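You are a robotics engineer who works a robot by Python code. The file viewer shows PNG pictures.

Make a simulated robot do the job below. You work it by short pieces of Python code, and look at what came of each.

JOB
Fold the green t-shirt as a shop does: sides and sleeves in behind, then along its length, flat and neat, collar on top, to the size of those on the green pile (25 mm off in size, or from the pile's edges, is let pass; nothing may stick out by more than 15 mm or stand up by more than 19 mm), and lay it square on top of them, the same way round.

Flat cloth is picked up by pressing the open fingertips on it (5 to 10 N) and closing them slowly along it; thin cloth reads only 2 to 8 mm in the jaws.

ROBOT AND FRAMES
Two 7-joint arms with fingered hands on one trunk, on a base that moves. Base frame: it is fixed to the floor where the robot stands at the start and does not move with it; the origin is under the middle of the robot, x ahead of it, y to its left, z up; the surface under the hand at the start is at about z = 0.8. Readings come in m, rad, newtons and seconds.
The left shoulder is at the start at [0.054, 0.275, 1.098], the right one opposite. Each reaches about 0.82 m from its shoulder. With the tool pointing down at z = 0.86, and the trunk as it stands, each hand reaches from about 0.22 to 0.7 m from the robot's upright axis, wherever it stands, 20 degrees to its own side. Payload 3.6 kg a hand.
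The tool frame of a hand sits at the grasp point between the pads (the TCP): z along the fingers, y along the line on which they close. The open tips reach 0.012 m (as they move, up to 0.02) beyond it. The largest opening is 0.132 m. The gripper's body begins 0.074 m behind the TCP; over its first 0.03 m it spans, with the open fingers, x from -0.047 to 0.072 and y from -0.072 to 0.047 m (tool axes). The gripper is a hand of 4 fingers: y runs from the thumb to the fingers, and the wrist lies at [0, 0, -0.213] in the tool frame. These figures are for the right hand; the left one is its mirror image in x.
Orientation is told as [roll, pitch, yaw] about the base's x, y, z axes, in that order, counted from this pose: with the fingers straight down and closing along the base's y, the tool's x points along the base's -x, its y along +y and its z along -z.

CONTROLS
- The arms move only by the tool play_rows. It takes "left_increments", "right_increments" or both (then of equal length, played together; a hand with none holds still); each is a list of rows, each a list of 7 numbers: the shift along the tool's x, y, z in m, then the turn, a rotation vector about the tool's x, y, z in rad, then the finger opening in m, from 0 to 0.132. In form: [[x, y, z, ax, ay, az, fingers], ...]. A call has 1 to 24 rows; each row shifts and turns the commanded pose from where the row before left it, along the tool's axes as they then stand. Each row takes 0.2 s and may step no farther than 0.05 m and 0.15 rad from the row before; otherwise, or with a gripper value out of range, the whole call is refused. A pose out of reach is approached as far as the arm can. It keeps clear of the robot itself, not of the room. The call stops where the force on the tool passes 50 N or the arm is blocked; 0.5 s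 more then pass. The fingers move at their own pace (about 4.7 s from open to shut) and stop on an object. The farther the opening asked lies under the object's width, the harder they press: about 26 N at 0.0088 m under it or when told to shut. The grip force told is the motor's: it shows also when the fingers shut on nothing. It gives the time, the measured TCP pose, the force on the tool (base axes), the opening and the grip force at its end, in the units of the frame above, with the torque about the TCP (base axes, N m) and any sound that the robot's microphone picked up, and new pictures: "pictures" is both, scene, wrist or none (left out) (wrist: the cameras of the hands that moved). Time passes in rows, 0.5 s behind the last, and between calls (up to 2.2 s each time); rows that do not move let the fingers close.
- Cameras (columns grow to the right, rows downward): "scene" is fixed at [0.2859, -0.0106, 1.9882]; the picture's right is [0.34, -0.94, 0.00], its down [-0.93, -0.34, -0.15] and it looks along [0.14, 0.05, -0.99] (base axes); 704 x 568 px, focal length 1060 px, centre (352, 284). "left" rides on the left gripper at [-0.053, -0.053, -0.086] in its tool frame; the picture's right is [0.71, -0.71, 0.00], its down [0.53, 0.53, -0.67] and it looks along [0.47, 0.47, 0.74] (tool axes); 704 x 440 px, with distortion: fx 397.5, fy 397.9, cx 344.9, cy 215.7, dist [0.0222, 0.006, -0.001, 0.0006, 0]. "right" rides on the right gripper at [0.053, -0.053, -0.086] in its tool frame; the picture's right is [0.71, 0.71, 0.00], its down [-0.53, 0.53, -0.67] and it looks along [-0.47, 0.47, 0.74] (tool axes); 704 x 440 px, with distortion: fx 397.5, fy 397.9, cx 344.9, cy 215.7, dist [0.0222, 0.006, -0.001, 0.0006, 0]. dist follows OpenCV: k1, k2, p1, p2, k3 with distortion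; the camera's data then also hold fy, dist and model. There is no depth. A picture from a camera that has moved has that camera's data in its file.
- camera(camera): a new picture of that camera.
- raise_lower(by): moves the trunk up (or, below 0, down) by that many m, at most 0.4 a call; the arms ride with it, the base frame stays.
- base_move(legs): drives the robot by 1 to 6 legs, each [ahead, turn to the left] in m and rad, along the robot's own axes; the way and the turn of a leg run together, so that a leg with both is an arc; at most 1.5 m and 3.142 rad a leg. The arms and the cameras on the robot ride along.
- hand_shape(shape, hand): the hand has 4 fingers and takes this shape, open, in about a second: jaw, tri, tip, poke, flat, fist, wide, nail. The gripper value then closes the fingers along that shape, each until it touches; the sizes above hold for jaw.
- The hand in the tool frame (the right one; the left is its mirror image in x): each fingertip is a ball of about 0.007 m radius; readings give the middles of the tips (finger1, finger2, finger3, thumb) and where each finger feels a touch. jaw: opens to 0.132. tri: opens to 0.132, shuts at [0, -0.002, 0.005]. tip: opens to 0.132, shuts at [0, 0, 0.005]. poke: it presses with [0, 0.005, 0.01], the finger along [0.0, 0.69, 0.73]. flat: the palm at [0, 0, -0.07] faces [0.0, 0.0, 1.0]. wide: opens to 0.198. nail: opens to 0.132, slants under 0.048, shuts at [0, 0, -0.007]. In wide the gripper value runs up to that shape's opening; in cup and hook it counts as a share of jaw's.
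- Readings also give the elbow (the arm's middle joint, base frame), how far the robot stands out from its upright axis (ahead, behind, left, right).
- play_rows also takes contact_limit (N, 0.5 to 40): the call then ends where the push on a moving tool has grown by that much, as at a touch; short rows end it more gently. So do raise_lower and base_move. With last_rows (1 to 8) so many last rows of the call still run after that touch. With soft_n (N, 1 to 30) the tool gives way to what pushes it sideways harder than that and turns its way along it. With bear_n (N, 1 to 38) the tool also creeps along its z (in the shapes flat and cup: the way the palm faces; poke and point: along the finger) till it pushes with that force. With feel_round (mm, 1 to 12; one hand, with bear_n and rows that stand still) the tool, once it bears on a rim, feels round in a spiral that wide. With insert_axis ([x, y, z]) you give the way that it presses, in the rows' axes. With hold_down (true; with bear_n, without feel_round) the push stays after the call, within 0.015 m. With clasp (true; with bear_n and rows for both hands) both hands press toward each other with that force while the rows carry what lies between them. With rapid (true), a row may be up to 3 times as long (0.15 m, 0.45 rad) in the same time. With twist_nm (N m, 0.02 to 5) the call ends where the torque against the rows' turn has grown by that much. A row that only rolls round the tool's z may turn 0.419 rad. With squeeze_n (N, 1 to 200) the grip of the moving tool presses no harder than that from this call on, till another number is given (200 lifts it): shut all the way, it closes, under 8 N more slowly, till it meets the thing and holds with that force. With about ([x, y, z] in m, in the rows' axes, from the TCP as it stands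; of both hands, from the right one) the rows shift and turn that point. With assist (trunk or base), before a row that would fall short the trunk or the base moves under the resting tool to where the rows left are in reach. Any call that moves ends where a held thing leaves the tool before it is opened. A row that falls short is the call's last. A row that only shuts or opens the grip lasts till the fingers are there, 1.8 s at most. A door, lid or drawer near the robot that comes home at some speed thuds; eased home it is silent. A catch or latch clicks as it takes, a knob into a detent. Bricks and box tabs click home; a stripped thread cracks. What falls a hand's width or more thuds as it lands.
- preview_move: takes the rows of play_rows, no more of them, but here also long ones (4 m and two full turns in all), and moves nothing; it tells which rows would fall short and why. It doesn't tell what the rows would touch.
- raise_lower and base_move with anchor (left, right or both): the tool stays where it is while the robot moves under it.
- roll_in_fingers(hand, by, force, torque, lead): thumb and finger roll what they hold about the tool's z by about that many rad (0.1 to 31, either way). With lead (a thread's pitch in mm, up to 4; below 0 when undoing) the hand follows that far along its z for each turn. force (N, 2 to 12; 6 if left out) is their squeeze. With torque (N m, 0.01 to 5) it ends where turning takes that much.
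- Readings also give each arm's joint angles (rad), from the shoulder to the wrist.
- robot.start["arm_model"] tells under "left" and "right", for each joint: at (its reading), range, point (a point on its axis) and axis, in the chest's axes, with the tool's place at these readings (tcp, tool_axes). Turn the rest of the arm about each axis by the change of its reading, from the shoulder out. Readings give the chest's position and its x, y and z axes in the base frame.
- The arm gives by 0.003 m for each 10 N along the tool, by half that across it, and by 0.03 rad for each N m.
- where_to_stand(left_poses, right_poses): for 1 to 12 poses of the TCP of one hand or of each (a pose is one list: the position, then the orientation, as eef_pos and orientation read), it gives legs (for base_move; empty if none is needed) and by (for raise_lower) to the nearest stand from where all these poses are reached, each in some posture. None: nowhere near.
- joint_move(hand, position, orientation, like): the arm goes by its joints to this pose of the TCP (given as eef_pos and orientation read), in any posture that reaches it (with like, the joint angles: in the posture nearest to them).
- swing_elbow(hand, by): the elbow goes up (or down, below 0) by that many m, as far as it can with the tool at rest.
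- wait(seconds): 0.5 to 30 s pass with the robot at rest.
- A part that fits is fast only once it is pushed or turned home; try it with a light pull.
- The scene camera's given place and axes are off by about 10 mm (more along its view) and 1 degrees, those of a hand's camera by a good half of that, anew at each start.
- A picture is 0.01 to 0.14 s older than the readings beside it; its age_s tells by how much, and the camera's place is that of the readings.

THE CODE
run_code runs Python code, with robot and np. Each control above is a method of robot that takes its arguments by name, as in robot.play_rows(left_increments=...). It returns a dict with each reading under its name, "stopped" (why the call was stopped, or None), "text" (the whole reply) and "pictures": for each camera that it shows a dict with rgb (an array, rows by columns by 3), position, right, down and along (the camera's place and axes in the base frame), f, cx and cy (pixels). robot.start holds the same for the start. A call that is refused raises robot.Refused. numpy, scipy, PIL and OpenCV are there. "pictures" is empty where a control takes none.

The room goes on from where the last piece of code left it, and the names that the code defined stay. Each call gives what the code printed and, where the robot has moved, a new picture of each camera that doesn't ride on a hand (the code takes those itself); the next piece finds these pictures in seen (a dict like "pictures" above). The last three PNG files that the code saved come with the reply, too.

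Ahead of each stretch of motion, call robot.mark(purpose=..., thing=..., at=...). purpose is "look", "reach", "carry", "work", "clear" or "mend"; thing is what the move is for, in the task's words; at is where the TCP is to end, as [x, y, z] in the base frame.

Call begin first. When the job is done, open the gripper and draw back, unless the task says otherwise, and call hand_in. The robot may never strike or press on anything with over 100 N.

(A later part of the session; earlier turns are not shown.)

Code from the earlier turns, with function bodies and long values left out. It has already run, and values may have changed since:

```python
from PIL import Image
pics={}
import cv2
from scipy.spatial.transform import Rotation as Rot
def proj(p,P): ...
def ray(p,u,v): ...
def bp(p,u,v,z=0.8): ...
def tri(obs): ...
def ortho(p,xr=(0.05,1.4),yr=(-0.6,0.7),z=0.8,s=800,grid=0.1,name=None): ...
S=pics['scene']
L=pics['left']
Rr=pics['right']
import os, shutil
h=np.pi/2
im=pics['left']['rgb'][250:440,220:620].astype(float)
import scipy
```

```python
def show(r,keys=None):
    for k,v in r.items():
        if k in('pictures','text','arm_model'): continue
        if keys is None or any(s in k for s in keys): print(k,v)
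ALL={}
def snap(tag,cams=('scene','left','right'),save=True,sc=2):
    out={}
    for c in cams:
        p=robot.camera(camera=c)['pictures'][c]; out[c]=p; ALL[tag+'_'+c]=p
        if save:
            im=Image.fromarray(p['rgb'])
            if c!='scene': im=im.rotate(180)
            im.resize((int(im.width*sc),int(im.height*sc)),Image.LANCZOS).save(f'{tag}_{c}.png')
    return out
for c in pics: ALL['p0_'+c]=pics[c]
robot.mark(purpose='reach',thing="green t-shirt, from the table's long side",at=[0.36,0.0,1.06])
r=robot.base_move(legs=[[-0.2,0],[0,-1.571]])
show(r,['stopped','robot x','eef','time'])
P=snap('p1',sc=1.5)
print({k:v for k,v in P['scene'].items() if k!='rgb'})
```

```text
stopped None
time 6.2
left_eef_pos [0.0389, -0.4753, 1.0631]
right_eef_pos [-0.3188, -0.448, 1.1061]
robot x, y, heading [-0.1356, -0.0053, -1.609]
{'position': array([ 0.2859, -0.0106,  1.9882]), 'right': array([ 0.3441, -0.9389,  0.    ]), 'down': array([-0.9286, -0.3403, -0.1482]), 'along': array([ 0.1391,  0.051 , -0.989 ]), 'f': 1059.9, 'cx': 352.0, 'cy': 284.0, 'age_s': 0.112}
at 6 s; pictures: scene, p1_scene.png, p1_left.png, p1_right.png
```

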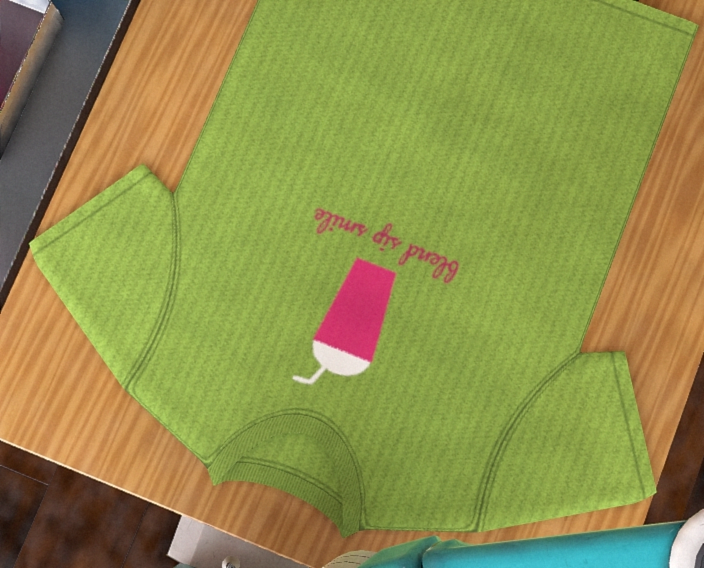

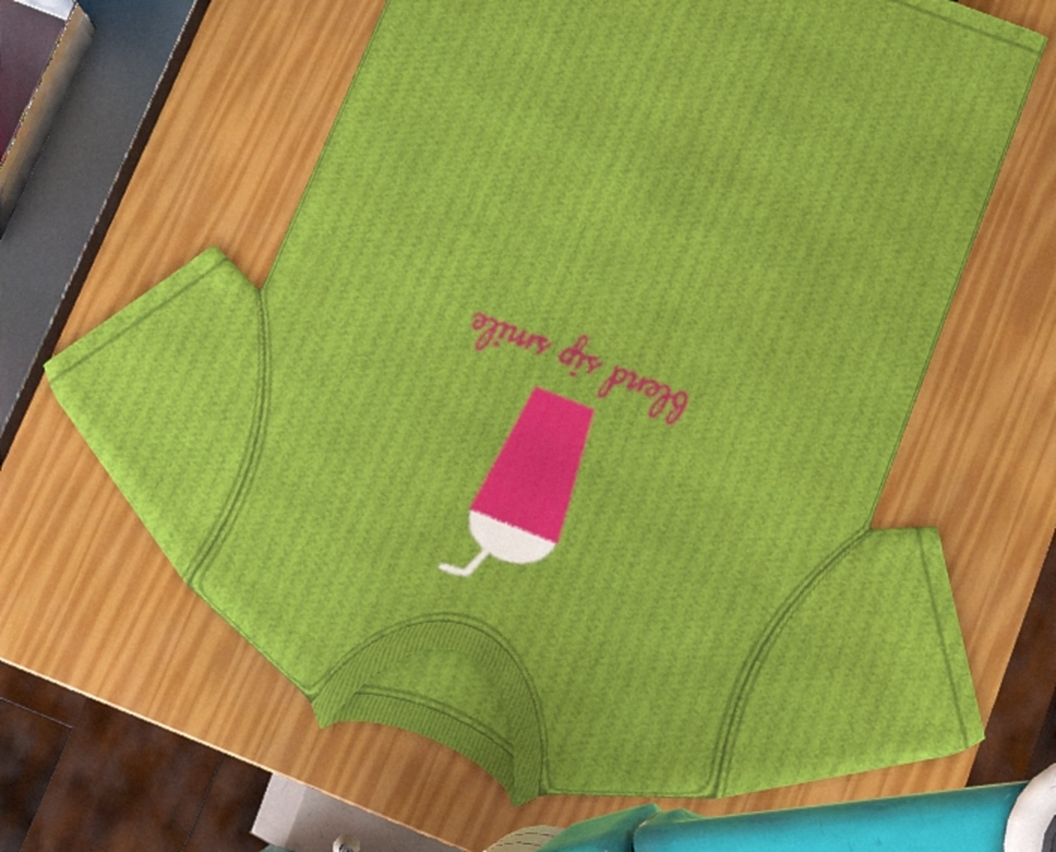

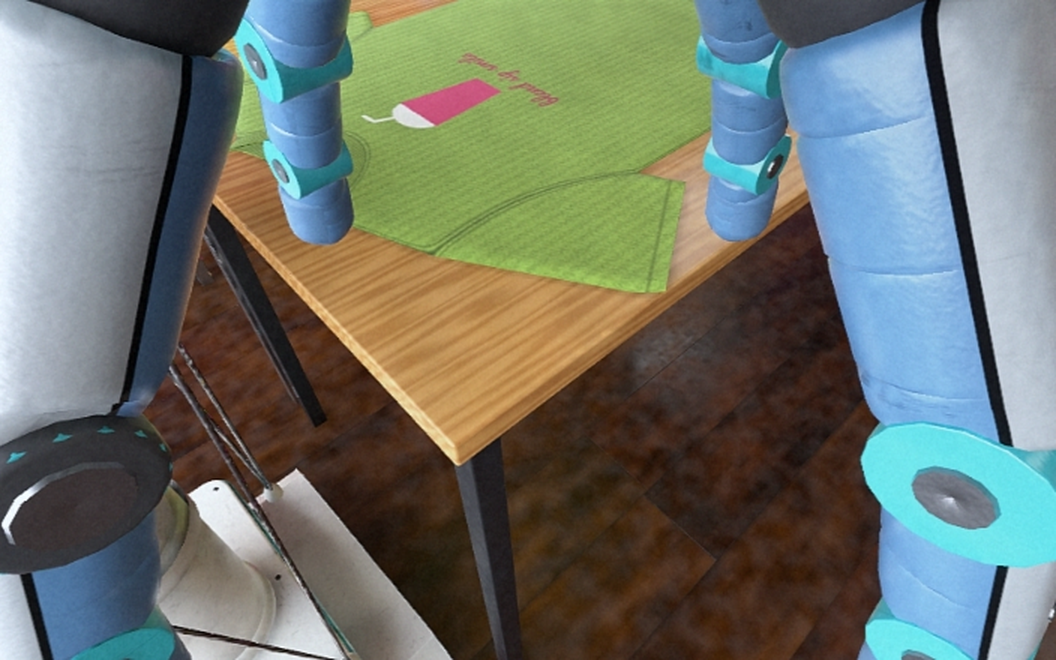

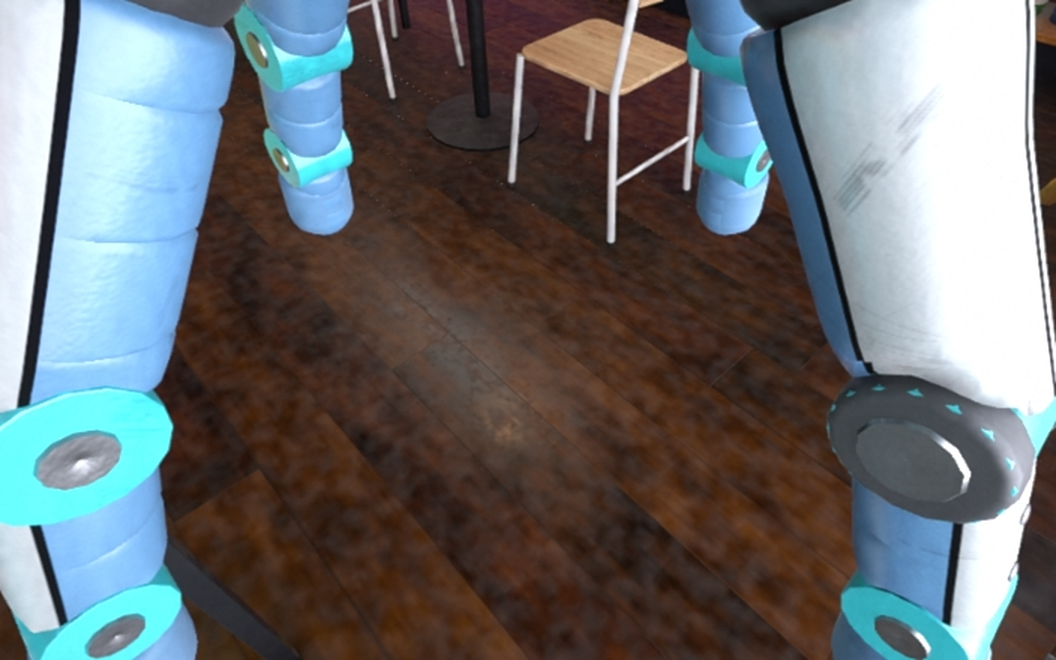

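```python
def unrot(u,v,sc): return 703-(u+0.5)/sc+0.5, 439-(v+0.5)/sc+0.5
L=P['left'];Rr=P['right']
for n,(u,v) in dict(ch1=(611,241),ch2=(511,183),ch3=(687,190),tb=(480,148)).items(): print(n,bp(Rr,*unrot(u,v,1.5),0).round(2))
print('farleg',bp(L,*unrot(318,424,1.5),0).round(3))
print('corner',bp(L,*unrot(457,440,1.5),0.8).round(3),bp(L,*unrot(457,440,1.5),0.81).round(3))
X,e=tri([(P['scene'],262/1.5*1+0*0,0)]) if False else (None,None)
print(tri([(P['scene'],252/1.5,833/1.5),(L,*unrot(297,469,1.5))]))
for z in (0.1,0.15,0.2,0.25): print(z,bp(L,*unrot(297,469,1.5),z).round(3),bp(L,*unrot(452,659,1.5),z).round(3))
print(tri([(P['scene'],983/1.5,740/1.5),(L,*unrot(667,291,1.5))]))
print(tri([(P['scene'],940/1.5,528/1.5),(L,*unrot(685,182,1.5))]))
ortho(L,xr=(-0.6,1.6),yr=(-1.6,0.6),z=0,s=400,grid=0.2,name='a.png')
ortho(Rr,xr=(-0.6,1.9),yr=(-2.5,0.0),z=0,s=350,grid=0.25,name='b.png')
ortho(P['scene'],xr=(0.1,0.95),yr=(-0.42,0.48),z=0.805,s=1200,grid=0.05,name='c.png')
```

```text
ch1 [ 0.44 -1.62  0.  ]
ch2 [ 0.89 -1.63  0.  ]
ch3 [ 0.41 -2.    0.  ]
tb [ 1.13 -1.71  0.  ]
farleg [0.203 0.352 0.   ]
corner [ 0.106 -0.339  0.8  ] [ 0.102 -0.344  0.81 ]
(array([0.04878863, 0.19414753, 0.16823308]), [array([ 20.7, -20.7]), array([18.6, -4.5])])
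0.1 [0.097 0.217 0.1  ] [ 0.077 -0.256  0.1  ]
0.15 [0.092 0.182 0.15 ] [ 0.073 -0.269  0.15 ]
0.2 [0.087 0.146 0.2  ] [ 0.068 -0.282  0.2  ]
0.25 [0.081 0.111 0.25 ] [ 0.064 -0.294  0.25 ]
(array([ 0.34977097, -0.34951126,  0.77336501]), [array([-1.1,  0.4]), array([-0.9,  0.1])])
(array([ 0.49081295, -0.27080015,  0.78196056]), [array([ 1.5, -0.4]), array([ 1.2, -0.2])])
at 6 s; pictures: a.png, b.png, c.png
```

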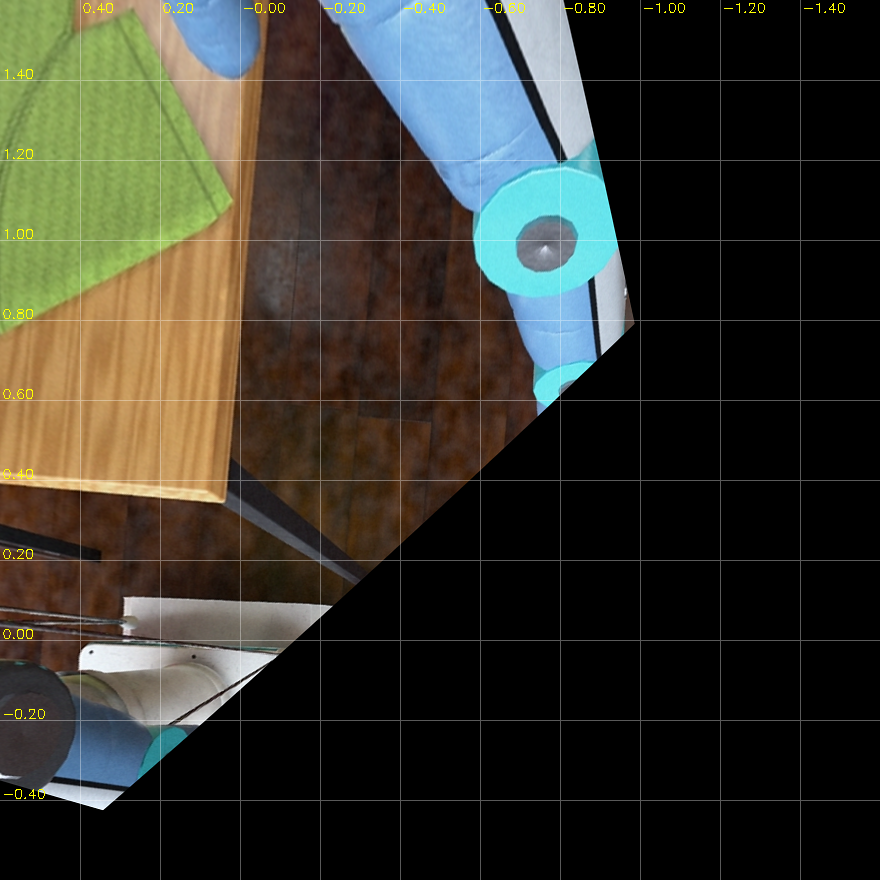

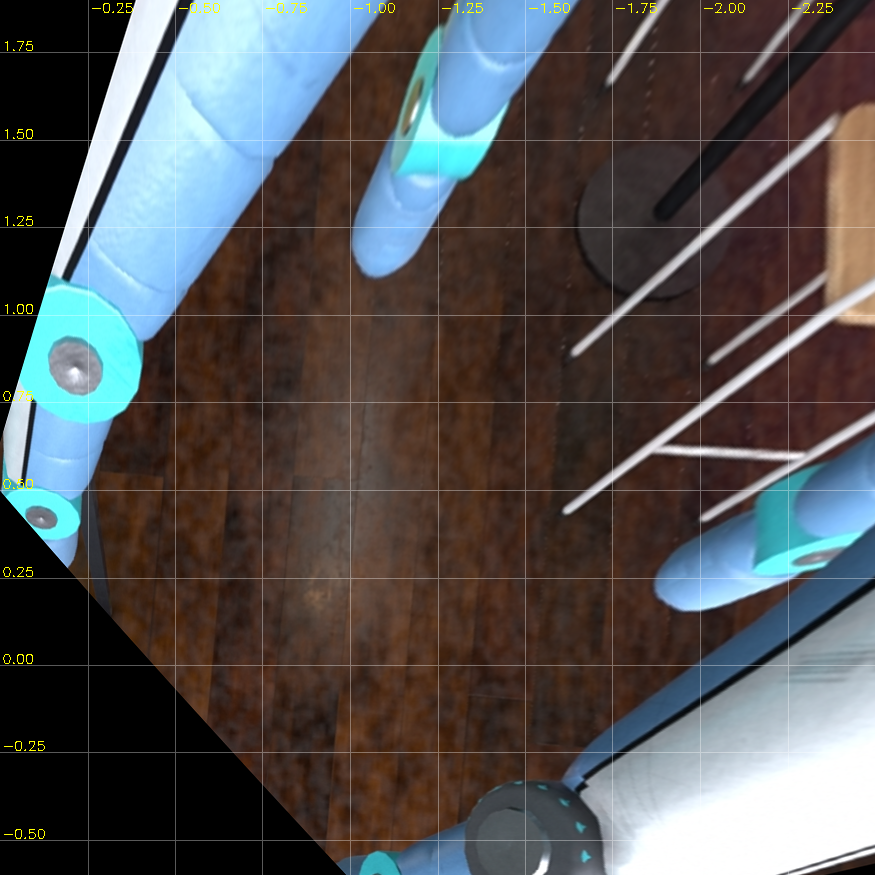

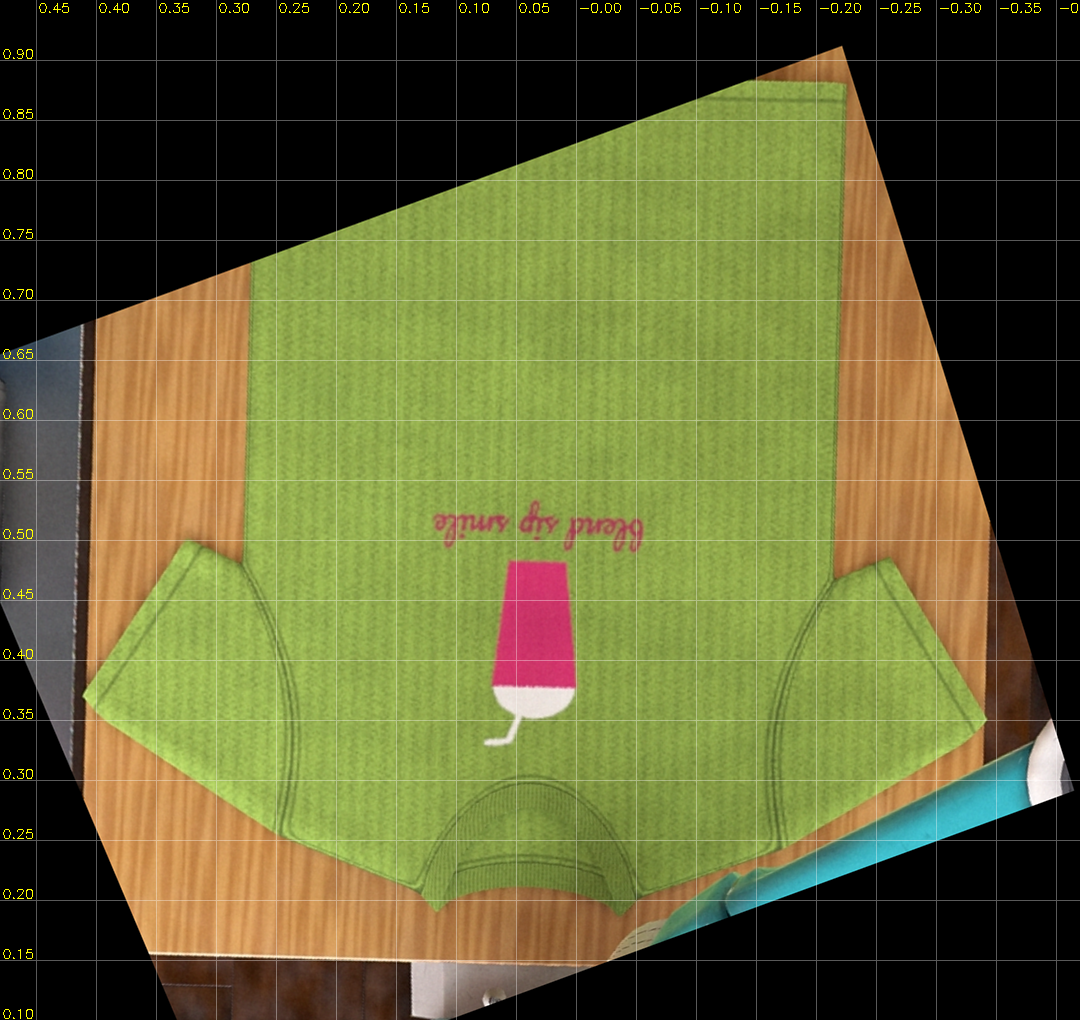

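```python
def rigid2(A,B):
    A=np.array(A)[:,:2];B=np.array(B)[:,:2];a=A.mean(0);b=B.mean(0)
    H=(A-a).T@(B-b);th=np.arctan2(H[0,1]-H[1,0],H[0,0]+H[1,1])
    R=np.array([[np.cos(th),-np.sin(th)],[np.sin(th),np.cos(th)]]);t=b-R@a
    return th,t,(A@R.T+t-B).round(4)
S=P['scene']
pl=[(667,291),(685,182),(637,172),(432,254),(500,92),(478,78),(362,119)]
ps=[(983,740),(940,528),(870,528),(717,797),(593,409),(536,387),(440,567)]
for z in (0.79,0.8,0.81):
    A=[bp(L,*unrot(u,v,1.5),z) for u,v in pl];B=[bp(S,u/1.5,v/1.5,z) for u,v in ps]
    th,t,e=rigid2(A,B);print(z,th,t,np.abs(e).max())
    R=np.array([[np.cos(th),-np.sin(th)],[np.sin(th),np.cos(th)]])
    print(' robot in scene frame',R@np.array([-0.1356,-0.0053])+t,-1.609+th)
```

```text
0.79 0.05075279392814655 [-0.00219704 -0.0154068 ] 0.0094
 robot in scene frame [-0.13735356 -0.0275791 ] -1.5582472060718535
0.8 0.05075279392814667 [ 0.00792327 -0.00284968] 0.006
 robot in scene frame [-0.12723325 -0.01502198] -1.5582472060718533
0.81 0.05075279392814673 [0.01804359 0.00970743] 0.0067
 robot in scene frame [-0.11711293 -0.00246487] -1.5582472060718533
at 6 s; pictures: none, as the robot has not moved
```

```python
robot.mark(purpose='reach',thing="green t-shirt, from the table's long side",at=[0.6,-0.3,1.06])
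r=robot.base_move(legs=[[0.58,0],[0.34*2.5,2.5]])
show(r,['stopped','robot x','eef','time'])
P=snap('p2',sc=1.5)
```

```text
stopped None
time 16.1
left_eef_pos [0.6679, -0.3858, 1.0612]
right_eef_pos [0.9296, -0.6317, 1.1056]
robot x, y, heading [0.5044, -0.8694, 0.852]
at 16 s; pictures: scene, p2_scene.png, p2_left.png, p2_right.png
```

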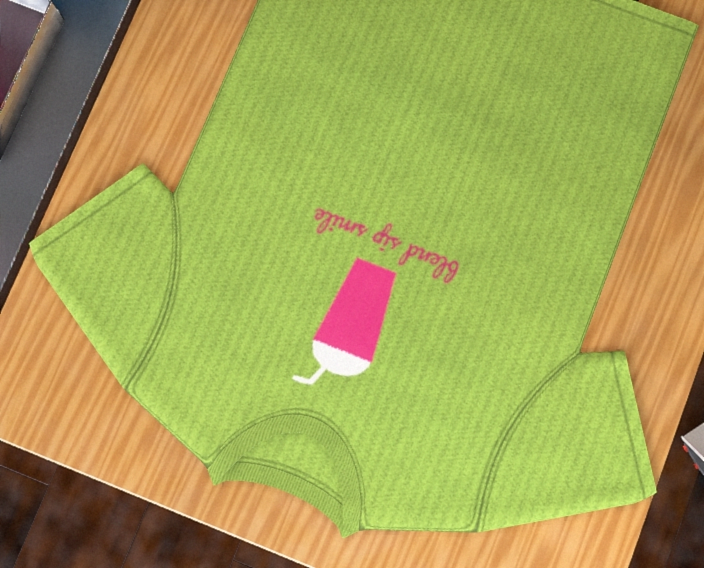

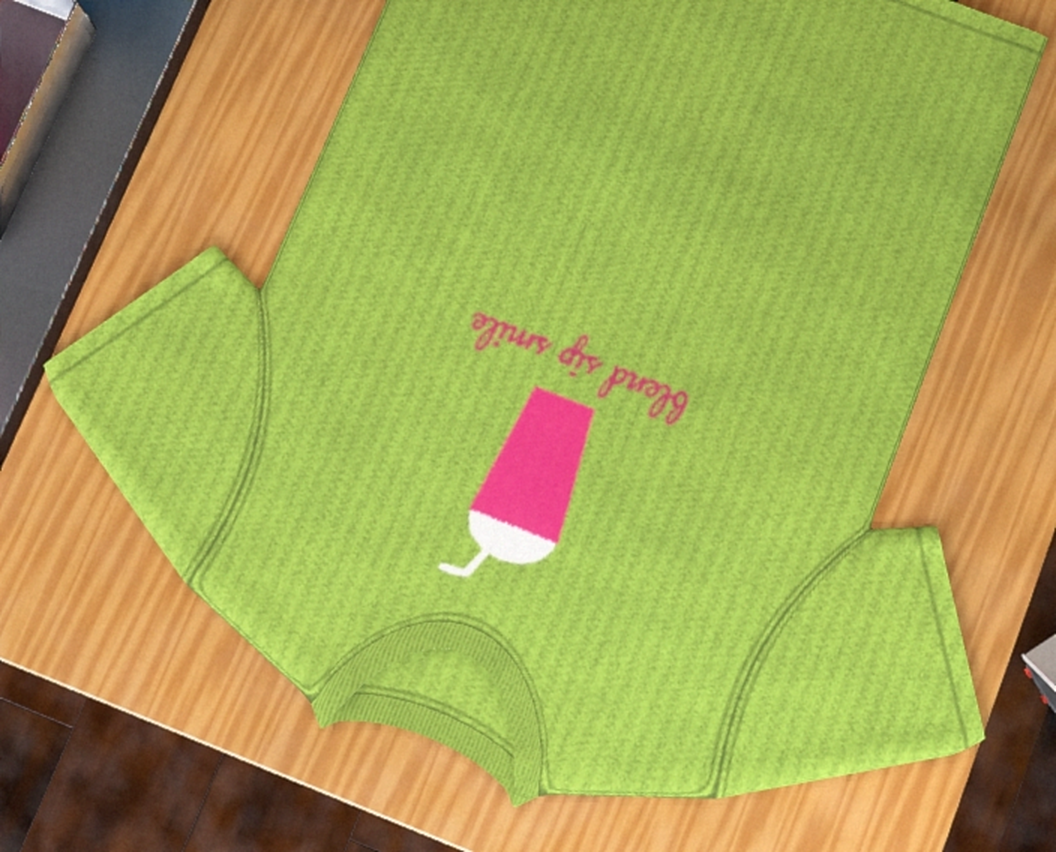

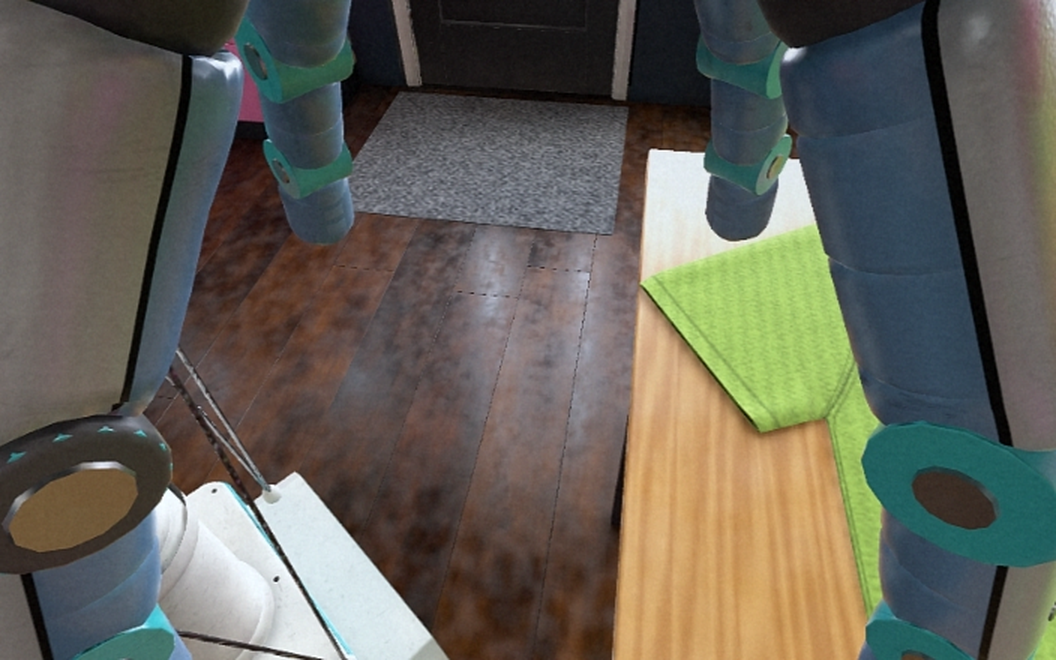

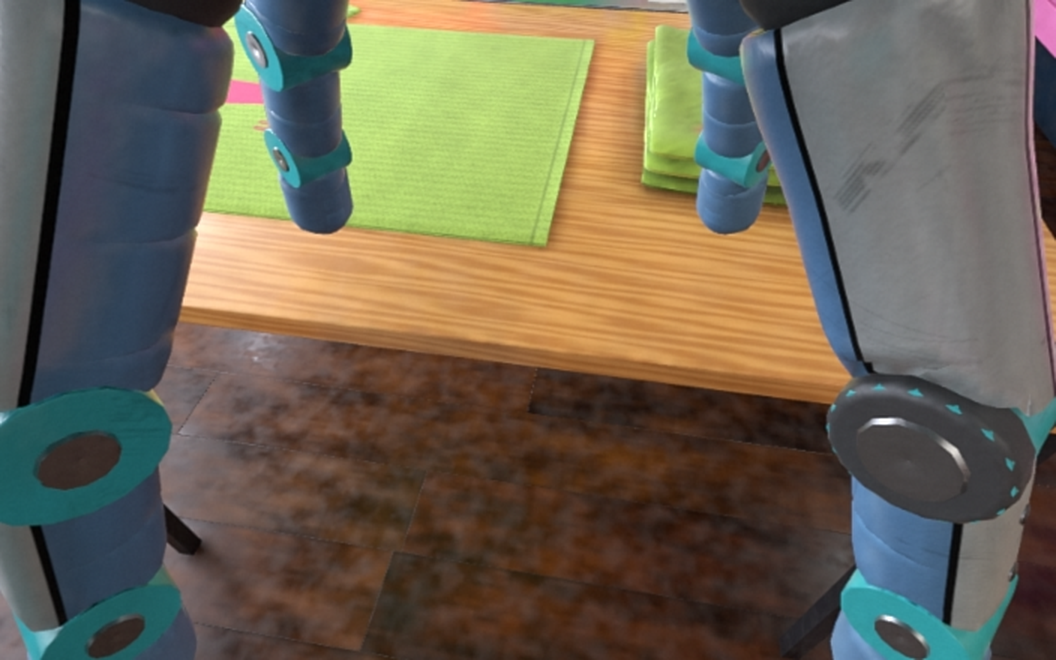

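```python
L=P['left'];Rr=P['right'];S=P['scene']
z=0.803
A=[bp(L,*unrot(u,v,1.5),z) for u,v in [(641,285),(759,432),(827,417)]]+[bp(Rr,*unrot(546,247,1.5),z)]
B=[bp(S,u/1.5,v/1.5,z) for u,v in [(983,740),(940,528),(870,528),(1047,37)]]
print(np.round(A,3),np.round(B,3))
th,t,e=rigid2(A,B);print(th,t,e)
R=np.array([[np.cos(th),-np.sin(th)],[np.sin(th),np.cos(th)]])
print(' robot in scene frame',R@np.array([0.5044,-0.8694])+t,0.852+th)
def w(p): return np.round(np.r_[R@p[:2]+t,p[2]],3)
for n,(u,v),zz in [('hemfar',(594,40),0.803),('pile near bot',(641,185),0.8),('pile near top',(651,151),0.85),('pile far top',(657,27),0.85),('leg',(195,548),0),('leg2',(788,652),0),('e1',(182,309),0.8),('e2',(840,390),0.8)]:
    print(n,w(bp(Rr,*unrot(u,v,1.5),zz)))
im=Rr['rgb'][::-1,::-1][0:160,380:560]
Image.fromarray(im).resize((180*6,160*6),Image.BICUBIC).save('a.png')
```

```text
[[ 0.375 -0.318  0.803]
 [ 0.514 -0.247  0.803]
 [ 0.499 -0.199  0.803]
 [ 0.915 -0.25   0.803]] [[ 0.349 -0.342  0.803]
 [ 0.486 -0.265  0.803]
 [ 0.468 -0.216  0.803]
 [ 0.881 -0.225  0.803]]
0.0933269095666634 [-0.05095128 -0.06313855] [[ 0.0032 -0.003 ]
 [-0.002   0.0036]
 [-0.0035  0.0012]
 [ 0.0022 -0.0018]]
 robot in scene frame [ 0.53227435 -0.88174931] 0.9453269095666634
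hemfar [0.887 0.256 0.803]
pile near bot [ 0.973 -0.103  0.8  ]
pile near top [ 0.977 -0.115  0.85 ]
pile far top [0.976 0.196 0.85 ]
leg [ 0.191 -0.313  0.   ]
leg2 [ 1.346 -0.329  0.   ]
e1 [ 0.571 -0.357  0.8  ]
e2 [ 1.142 -0.361  0.8  ]
at 16 s; pictures: a.png
```

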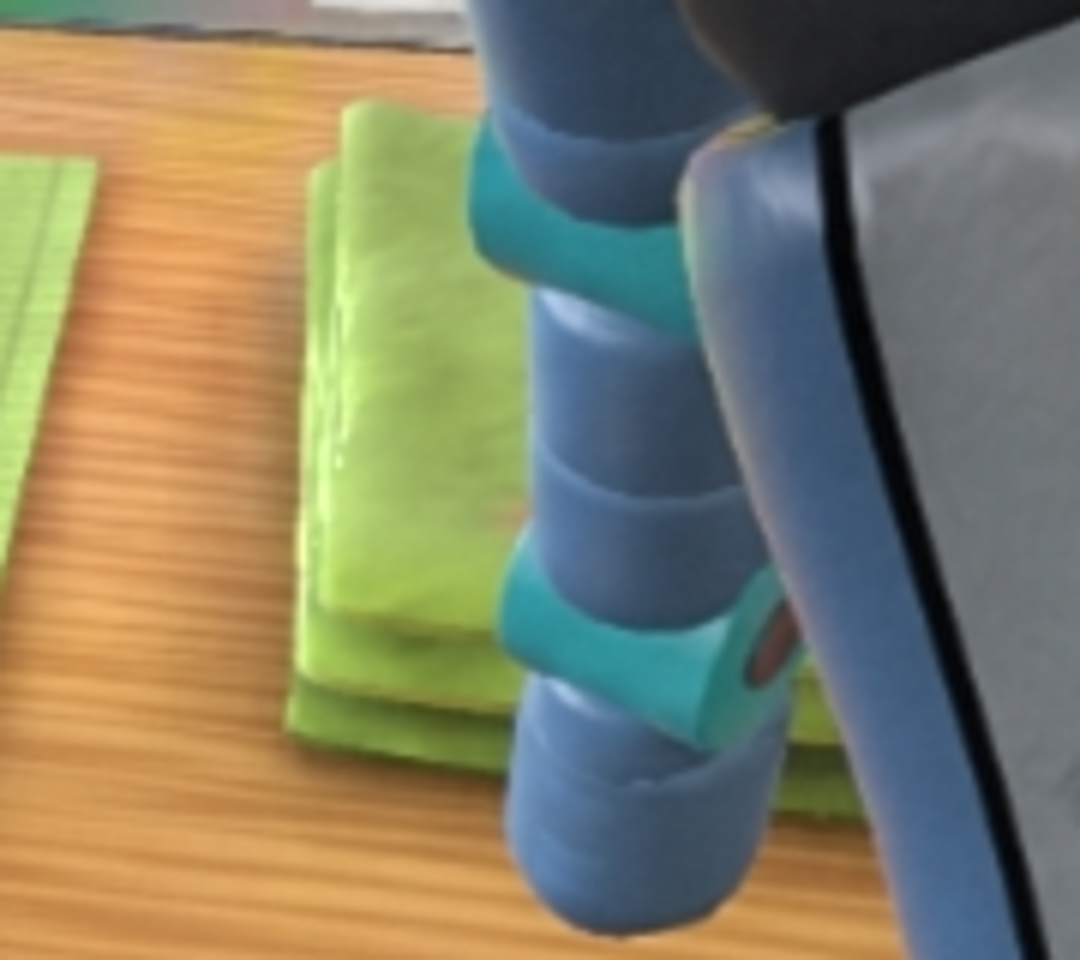

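```python
from scipy.optimize import least_squares
AM=robot.start['arm_model']
R0=np.array([[-1,0,0],[0,1,0],[0,0,-1.]])
def o2R(o): return Rot.from_euler('xyz',o).as_matrix()@R0
def R2o(R): return Rot.from_matrix(R@R0.T).as_euler('xyz')
def fk(hand,q,allp=False):
    m=AM[hand];R=np.eye(3);t=np.zeros(3);pts=[]
    for i in range(7):
        a=np.array(m['axis'][i]);p=np.array(m['point'][i])
        pts.append(R@p+t)
        Ri=Rot.from_rotvec(a/np.linalg.norm(a)*(q[i]-m['at'][i])).as_matrix()
        t=t+R@(p-Ri@p);R=R@Ri
    P_=R@np.array(m['tcp'])+t;Rt=R@np.array(m['tool_axes']).T
    return (P_,Rt,pts) if allp else (P_,Rt)
CH0=(np.array(robot.start['chest position']),np.array(robot.start['chest axes']).T)
def ik(hand,p,R,q0,ch=CH0,w=0.003):
    pc=ch[1].T@(np.array(p)-ch[0]);Rc=ch[1].T@R
    rg=np.array(AM[hand]['range'])
    q0=np.clip(q0,rg[:,0]+0.04,rg[:,1]-0.04)
    def f(q):
        P_,Rt=fk(hand,q)
        return np.r_[P_-pc,0.2*Rot.from_matrix(Rt@Rc.T).as_rotvec(),w*(q-q0)]
    s=least_squares(f,q0,bounds=(rg[:,0]+0.03,rg[:,1]-0.03))
    el=ch[1]@fk(hand,s.x,True)[2][3]+ch[0]
    return s.x,np.linalg.norm(s.fun[:3]),np.linalg.norm(s.fun[3:6])/0.2,el
for hnd in('left','right'):
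    P_,Rt=fk(hnd,AM[hnd]['at']);print(CH0[1]@P_+CH0[0],R2o(CH0[1]@Rt))
# robot-local poses
for hnd,lat in(('left',0.33),('right',-0.29)):
  for yaw in(h,-h):
    q=np.array(AM[hnd]['at'])
    for a,zz in[(0.42,1.05),(0.40,0.81),(0.55,1.07),(0.3,0.81),(0.56,0.81),(0.62,0.81),(0.66,0.81),(0.3,1.07)]:
        q,e1,e2,el=ik(hnd,[a,lat,zz],o2R([0,0,yaw]),q)
        print(hnd,round(yaw,2),a,zz,q.round(2),round(e1,4),round(e2,3),el.round(2))
```

```text
[0.46727939 0.1931     1.06469716] [-0.00258776 -0.0012075  -0.00271959]
[ 0.4536516  -0.1654      1.10734555] [-0.00385869  0.00650093 -0.00589565]
left 1.57 0.42 1.05 [ 1.96  1.45 -1.52  1.86 -1.12  1.65  0.8 ] 0.0 0.0 [0.2  0.52 1.23]
left 1.57 0.4 0.81 [ 1.52  1.38 -1.71  2.07 -1.56  1.13  0.98] 0.0 0.0 [0.23 0.53 1.14]
left 1.57 0.55 1.07 [ 1.91  1.08 -1.5   1.17 -1.21  1.75  0.5 ] 0.0001 0.001 [0.29 0.44 1.22]
left 1.57 0.3 0.81 [ 1.44  1.57 -1.7   2.45 -1.74  1.14  1.18] 0.0001 0.001 [0.18 0.56 1.15]
left 1.57 0.56 0.81 [ 1.46  1.   -1.54  1.3  -1.43  1.29  0.57] 0.0001 0.001 [0.31 0.46 1.1 ]
left 1.57 0.62 0.81 [ 1.47  0.77 -1.51  0.83 -1.38  1.36  0.34] 0.0001 0.0 [0.34 0.4  1.08]
left 1.57 0.66 0.81 [ 1.49  0.47 -1.49  0.21 -1.35  1.41  0.02] 0.0043 0.023 [0.36 0.31 1.06]
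left 1.57 0.3 1.07 [ 1.88  1.71 -1.21  2.24 -0.96  1.76  1.01] 0.0001 0.0 [0.13 0.55 1.21]
left -1.57 0.42 1.05 [ 1.72  1.43 -1.21  1.86 -1.18  1.77 -2.29] 0.0001 0.0 [0.22 0.52 1.2 ]
left -1.57 0.4 0.81 [ 1.28  1.38 -1.41  2.07 -1.62  1.27 -2.17] 0.0 0.0 [0.22 0.54 1.11]
left -1.57 0.55 1.07 [ 1.78  1.06 -1.26  1.17 -1.35  1.86 -2.61] 0.0001 0.001 [0.3  0.44 1.2 ]
left -1.57 0.3 0.81 [ 1.23  1.57 -1.46  2.45 -1.73  1.21 -1.97] 0.0001 0.001 [0.17 0.57 1.13]
left -1.57 0.56 0.81 [ 1.37  0.99 -1.38  1.3  -1.52  1.37 -2.56] 0.0001 0.001 [0.31 0.46 1.08]
left -1.57 0.62 0.81 [ 1.42  0.77 -1.37  0.83 -1.5   1.41 -2.8 ] 0.0001 0.0 [0.34 0.4  1.07]
left -1.57 0.66 0.81 [ 1.44  0.58 -1.31  0.46 -1.55  1.42 -2.97] 0.0068 0.038 [0.36 0.34 1.06]
left -1.57 0.3 1.07 [ 1.75  1.7  -1.06  2.24 -0.96  1.78 -2.11] 0.0001 0.0 [0.14 0.56 1.21]
right 1.57 0.42 1.05 [ 1.96  1.36 -1.48  1.88 -1.11  1.64  0.92] 0.0 0.0 [ 0.22 -0.5   1.23]
right 1.57 0.4 0.81 [ 1.52  1.28 -1.67  2.09 -1.59  1.16  1.1 ] 0.0 0.0 [ 0.26 -0.51  1.14]
right 1.57 0.55 1.07 [ 1.9   1.01 -1.46  1.19 -1.22  1.76  0.59] 0.0001 0.001 [ 0.3  -0.42  1.22]
right 1.57 0.3 0.81 [ 1.4   1.43 -1.6   2.47 -1.76  1.21  1.35] 0.0001 0.001 [ 0.21 -0.54  1.13]
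right 1.57 0.56 0.81 [ 1.44  0.93 -1.47  1.32 -1.48  1.33  0.67] 0.0001 0.001 [ 0.32 -0.44  1.09]
right 1.57 0.62 0.81 [ 1.46  0.71 -1.45  0.86 -1.45  1.38  0.43] 0.0001 0.0 [ 0.35 -0.38  1.07]
right 1.57 0.66 0.81 [ 1.5   0.41 -1.43  0.21 -1.42  1.43  0.09] 0.0032 0.017 [ 0.37 -0.29  1.06]
right 1.57 0.3 1.07 [ 1.9   1.58 -1.19  2.26 -0.94  1.72  1.16] 0.0001 0.0 [ 0.17 -0.54  1.22]
right -1.57 0.42 1.05 [ 2.48  1.09 -2.54  1.5  -0.43  1.38  2.97] 0.0431 0.499 [ 0.22 -0.42  1.32]
right -1.57 0.4 0.81 [ 1.98  1.1  -2.54  1.78 -0.44  0.64  2.97] 0.0317 0.441 [ 0.28 -0.46  1.21]
right -1.57 0.55 1.07 [ 2.22  0.72 -2.54  0.76 -0.33  1.64  2.97] 0.0295 0.282 [ 0.31 -0.33  1.27]
right -1.57 0.3 0.81 [ 1.92  1.36 -2.54  2.06 -0.61  0.55  2.97] 0.0444 0.561 [ 0.22 -0.52  1.2 ]
right -1.57 0.56 0.81 [ 1.88  0.73 -2.54  1.12 -0.27  0.92  2.97] 0.0172 0.262 [ 0.34 -0.36  1.18]
right -1.57 0.62 0.81 [ 1.53  0.36 -2.54  0.06 -0.25  1.5   2.97] 0.0172 0.151 [ 0.36 -0.29  1.04]
right -1.57 0.66 0.81 [ 1.53  0.35 -2.54  0.06 -0.24  1.4   2.97] 0.0084 0.132 [ 0.36 -0.29  1.04]
right -1.57 0.3 1.07 [ 2.68  1.31 -2.54  1.8  -0.5   1.48  2.97] 0.0664 0.695 [ 0.16 -0.47  1.32]
at 16 s; pictures: none, as the robot has not moved
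```

```python
robot.mark(purpose='reach',thing="green t-shirt, from the table's long side",at=[0.45,-0.03,1.06])
r=robot.base_move(legs=[[0.0,0.55],[0.355,0.05]])
show(r,['stopped','robot x','eef','time','chest','stands'])
P=snap('p3',sc=1.5)
```

```text
stopped None
time 20.6
left_eef_pos [0.4397, -0.0275, 1.0616]
right_eef_pos [0.7935, -0.0837, 1.1056]
robot x, y, heading [0.5737, -0.5143, 1.452]
stands out [0.55, 0.26, 0.49, 0.46]
chest position [0.5766, -0.5012, 1.0729]
chest axes [[0.1204, 0.9907, -0.0633], [-0.9927, 0.1207, -0.0002], [0.0074, 0.0629, 0.998]]
at 21 s; pictures: scene, p3_scene.png, p3_left.png, p3_right.png
```

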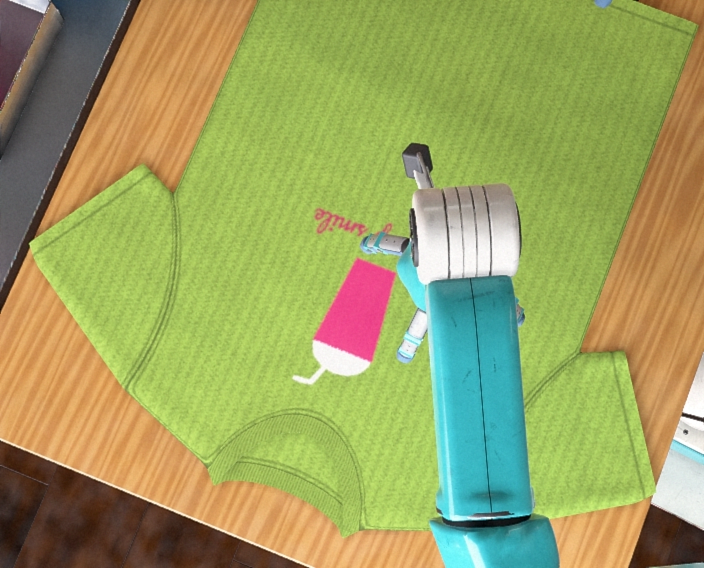

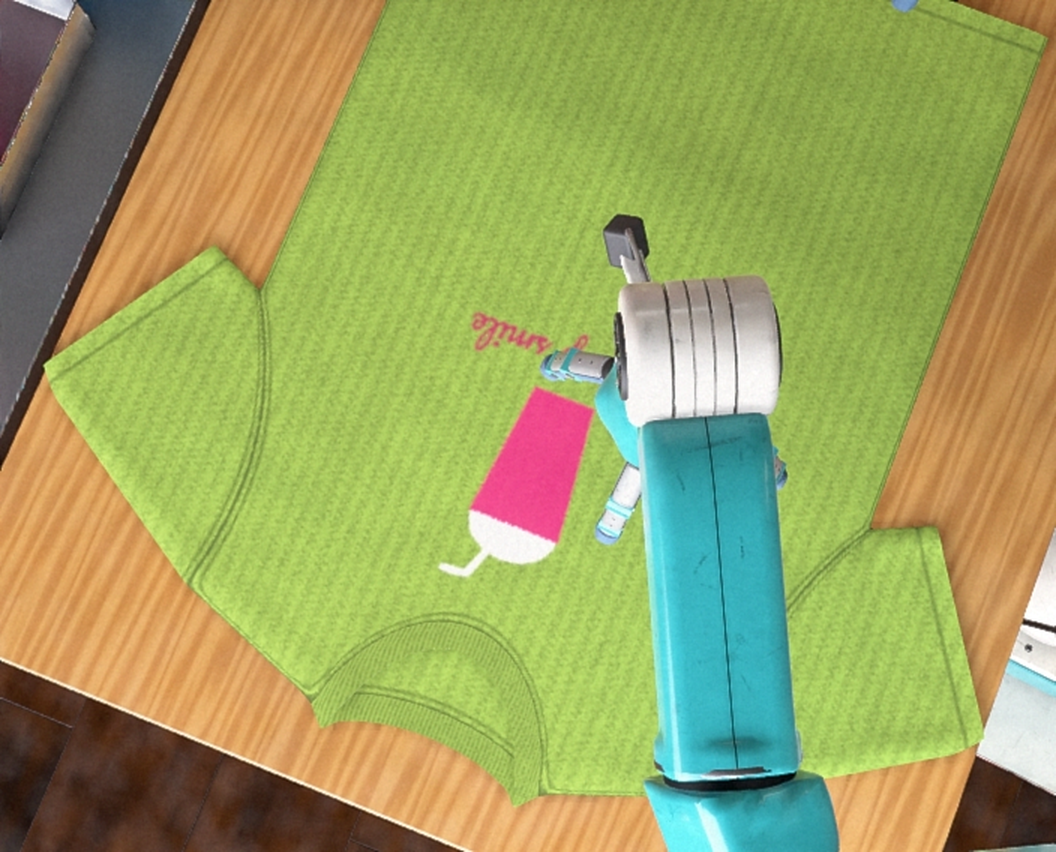

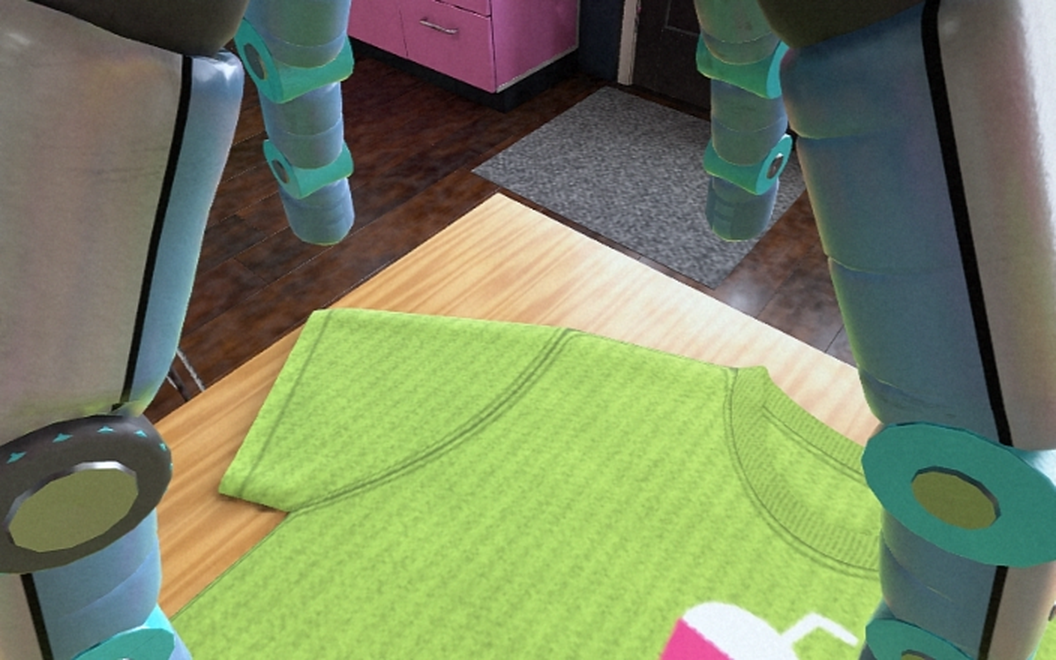

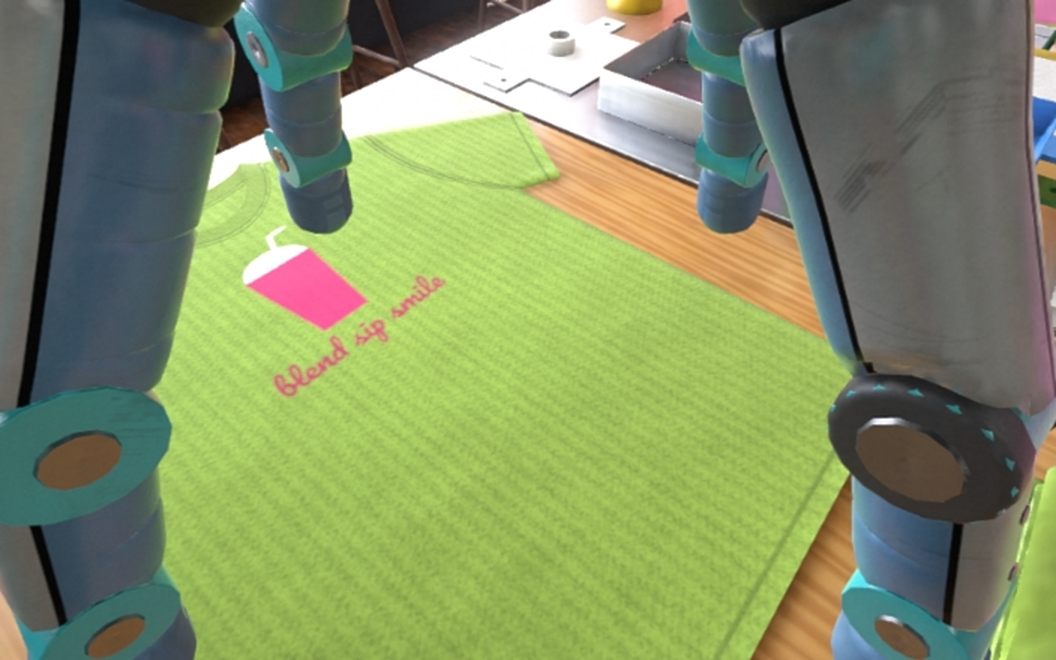

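```python
def avg(c,n=6):
    ims=[];
    for i in range(n):
        p=robot.camera(camera=c)['pictures'][c];ims.append(p['rgb'].astype(float))
    p=dict(p);p['rgb']=np.clip(np.mean(ims,0),0,255).astype('uint8');return p
def crop(p,box,sc,name,rot=False):
    im=p['rgb'][::-1,::-1] if rot else p['rgb']
    u0,v0,u1,v1=box
    Image.fromarray(np.ascontiguousarray(im[v0:v1,u0:u1])).resize(((u1-u0)*sc,(v1-v0)*sc),Image.BICUBIC).save(name)
L=avg('left');Rr=avg('right');S=avg('scene')
ALL['p3_left']=L;ALL['p3_right']=Rr;ALL['p3_scene']=S
crop(L,(110,190,310,400),5,'a.png',True)
crop(L,(440,220,620,420),5,'b.png',True)
crop(Rr,(440,280,600,440),6,'c.png',True)
```

```text
at 21 s; pictures: a.png, b.png, c.png
```

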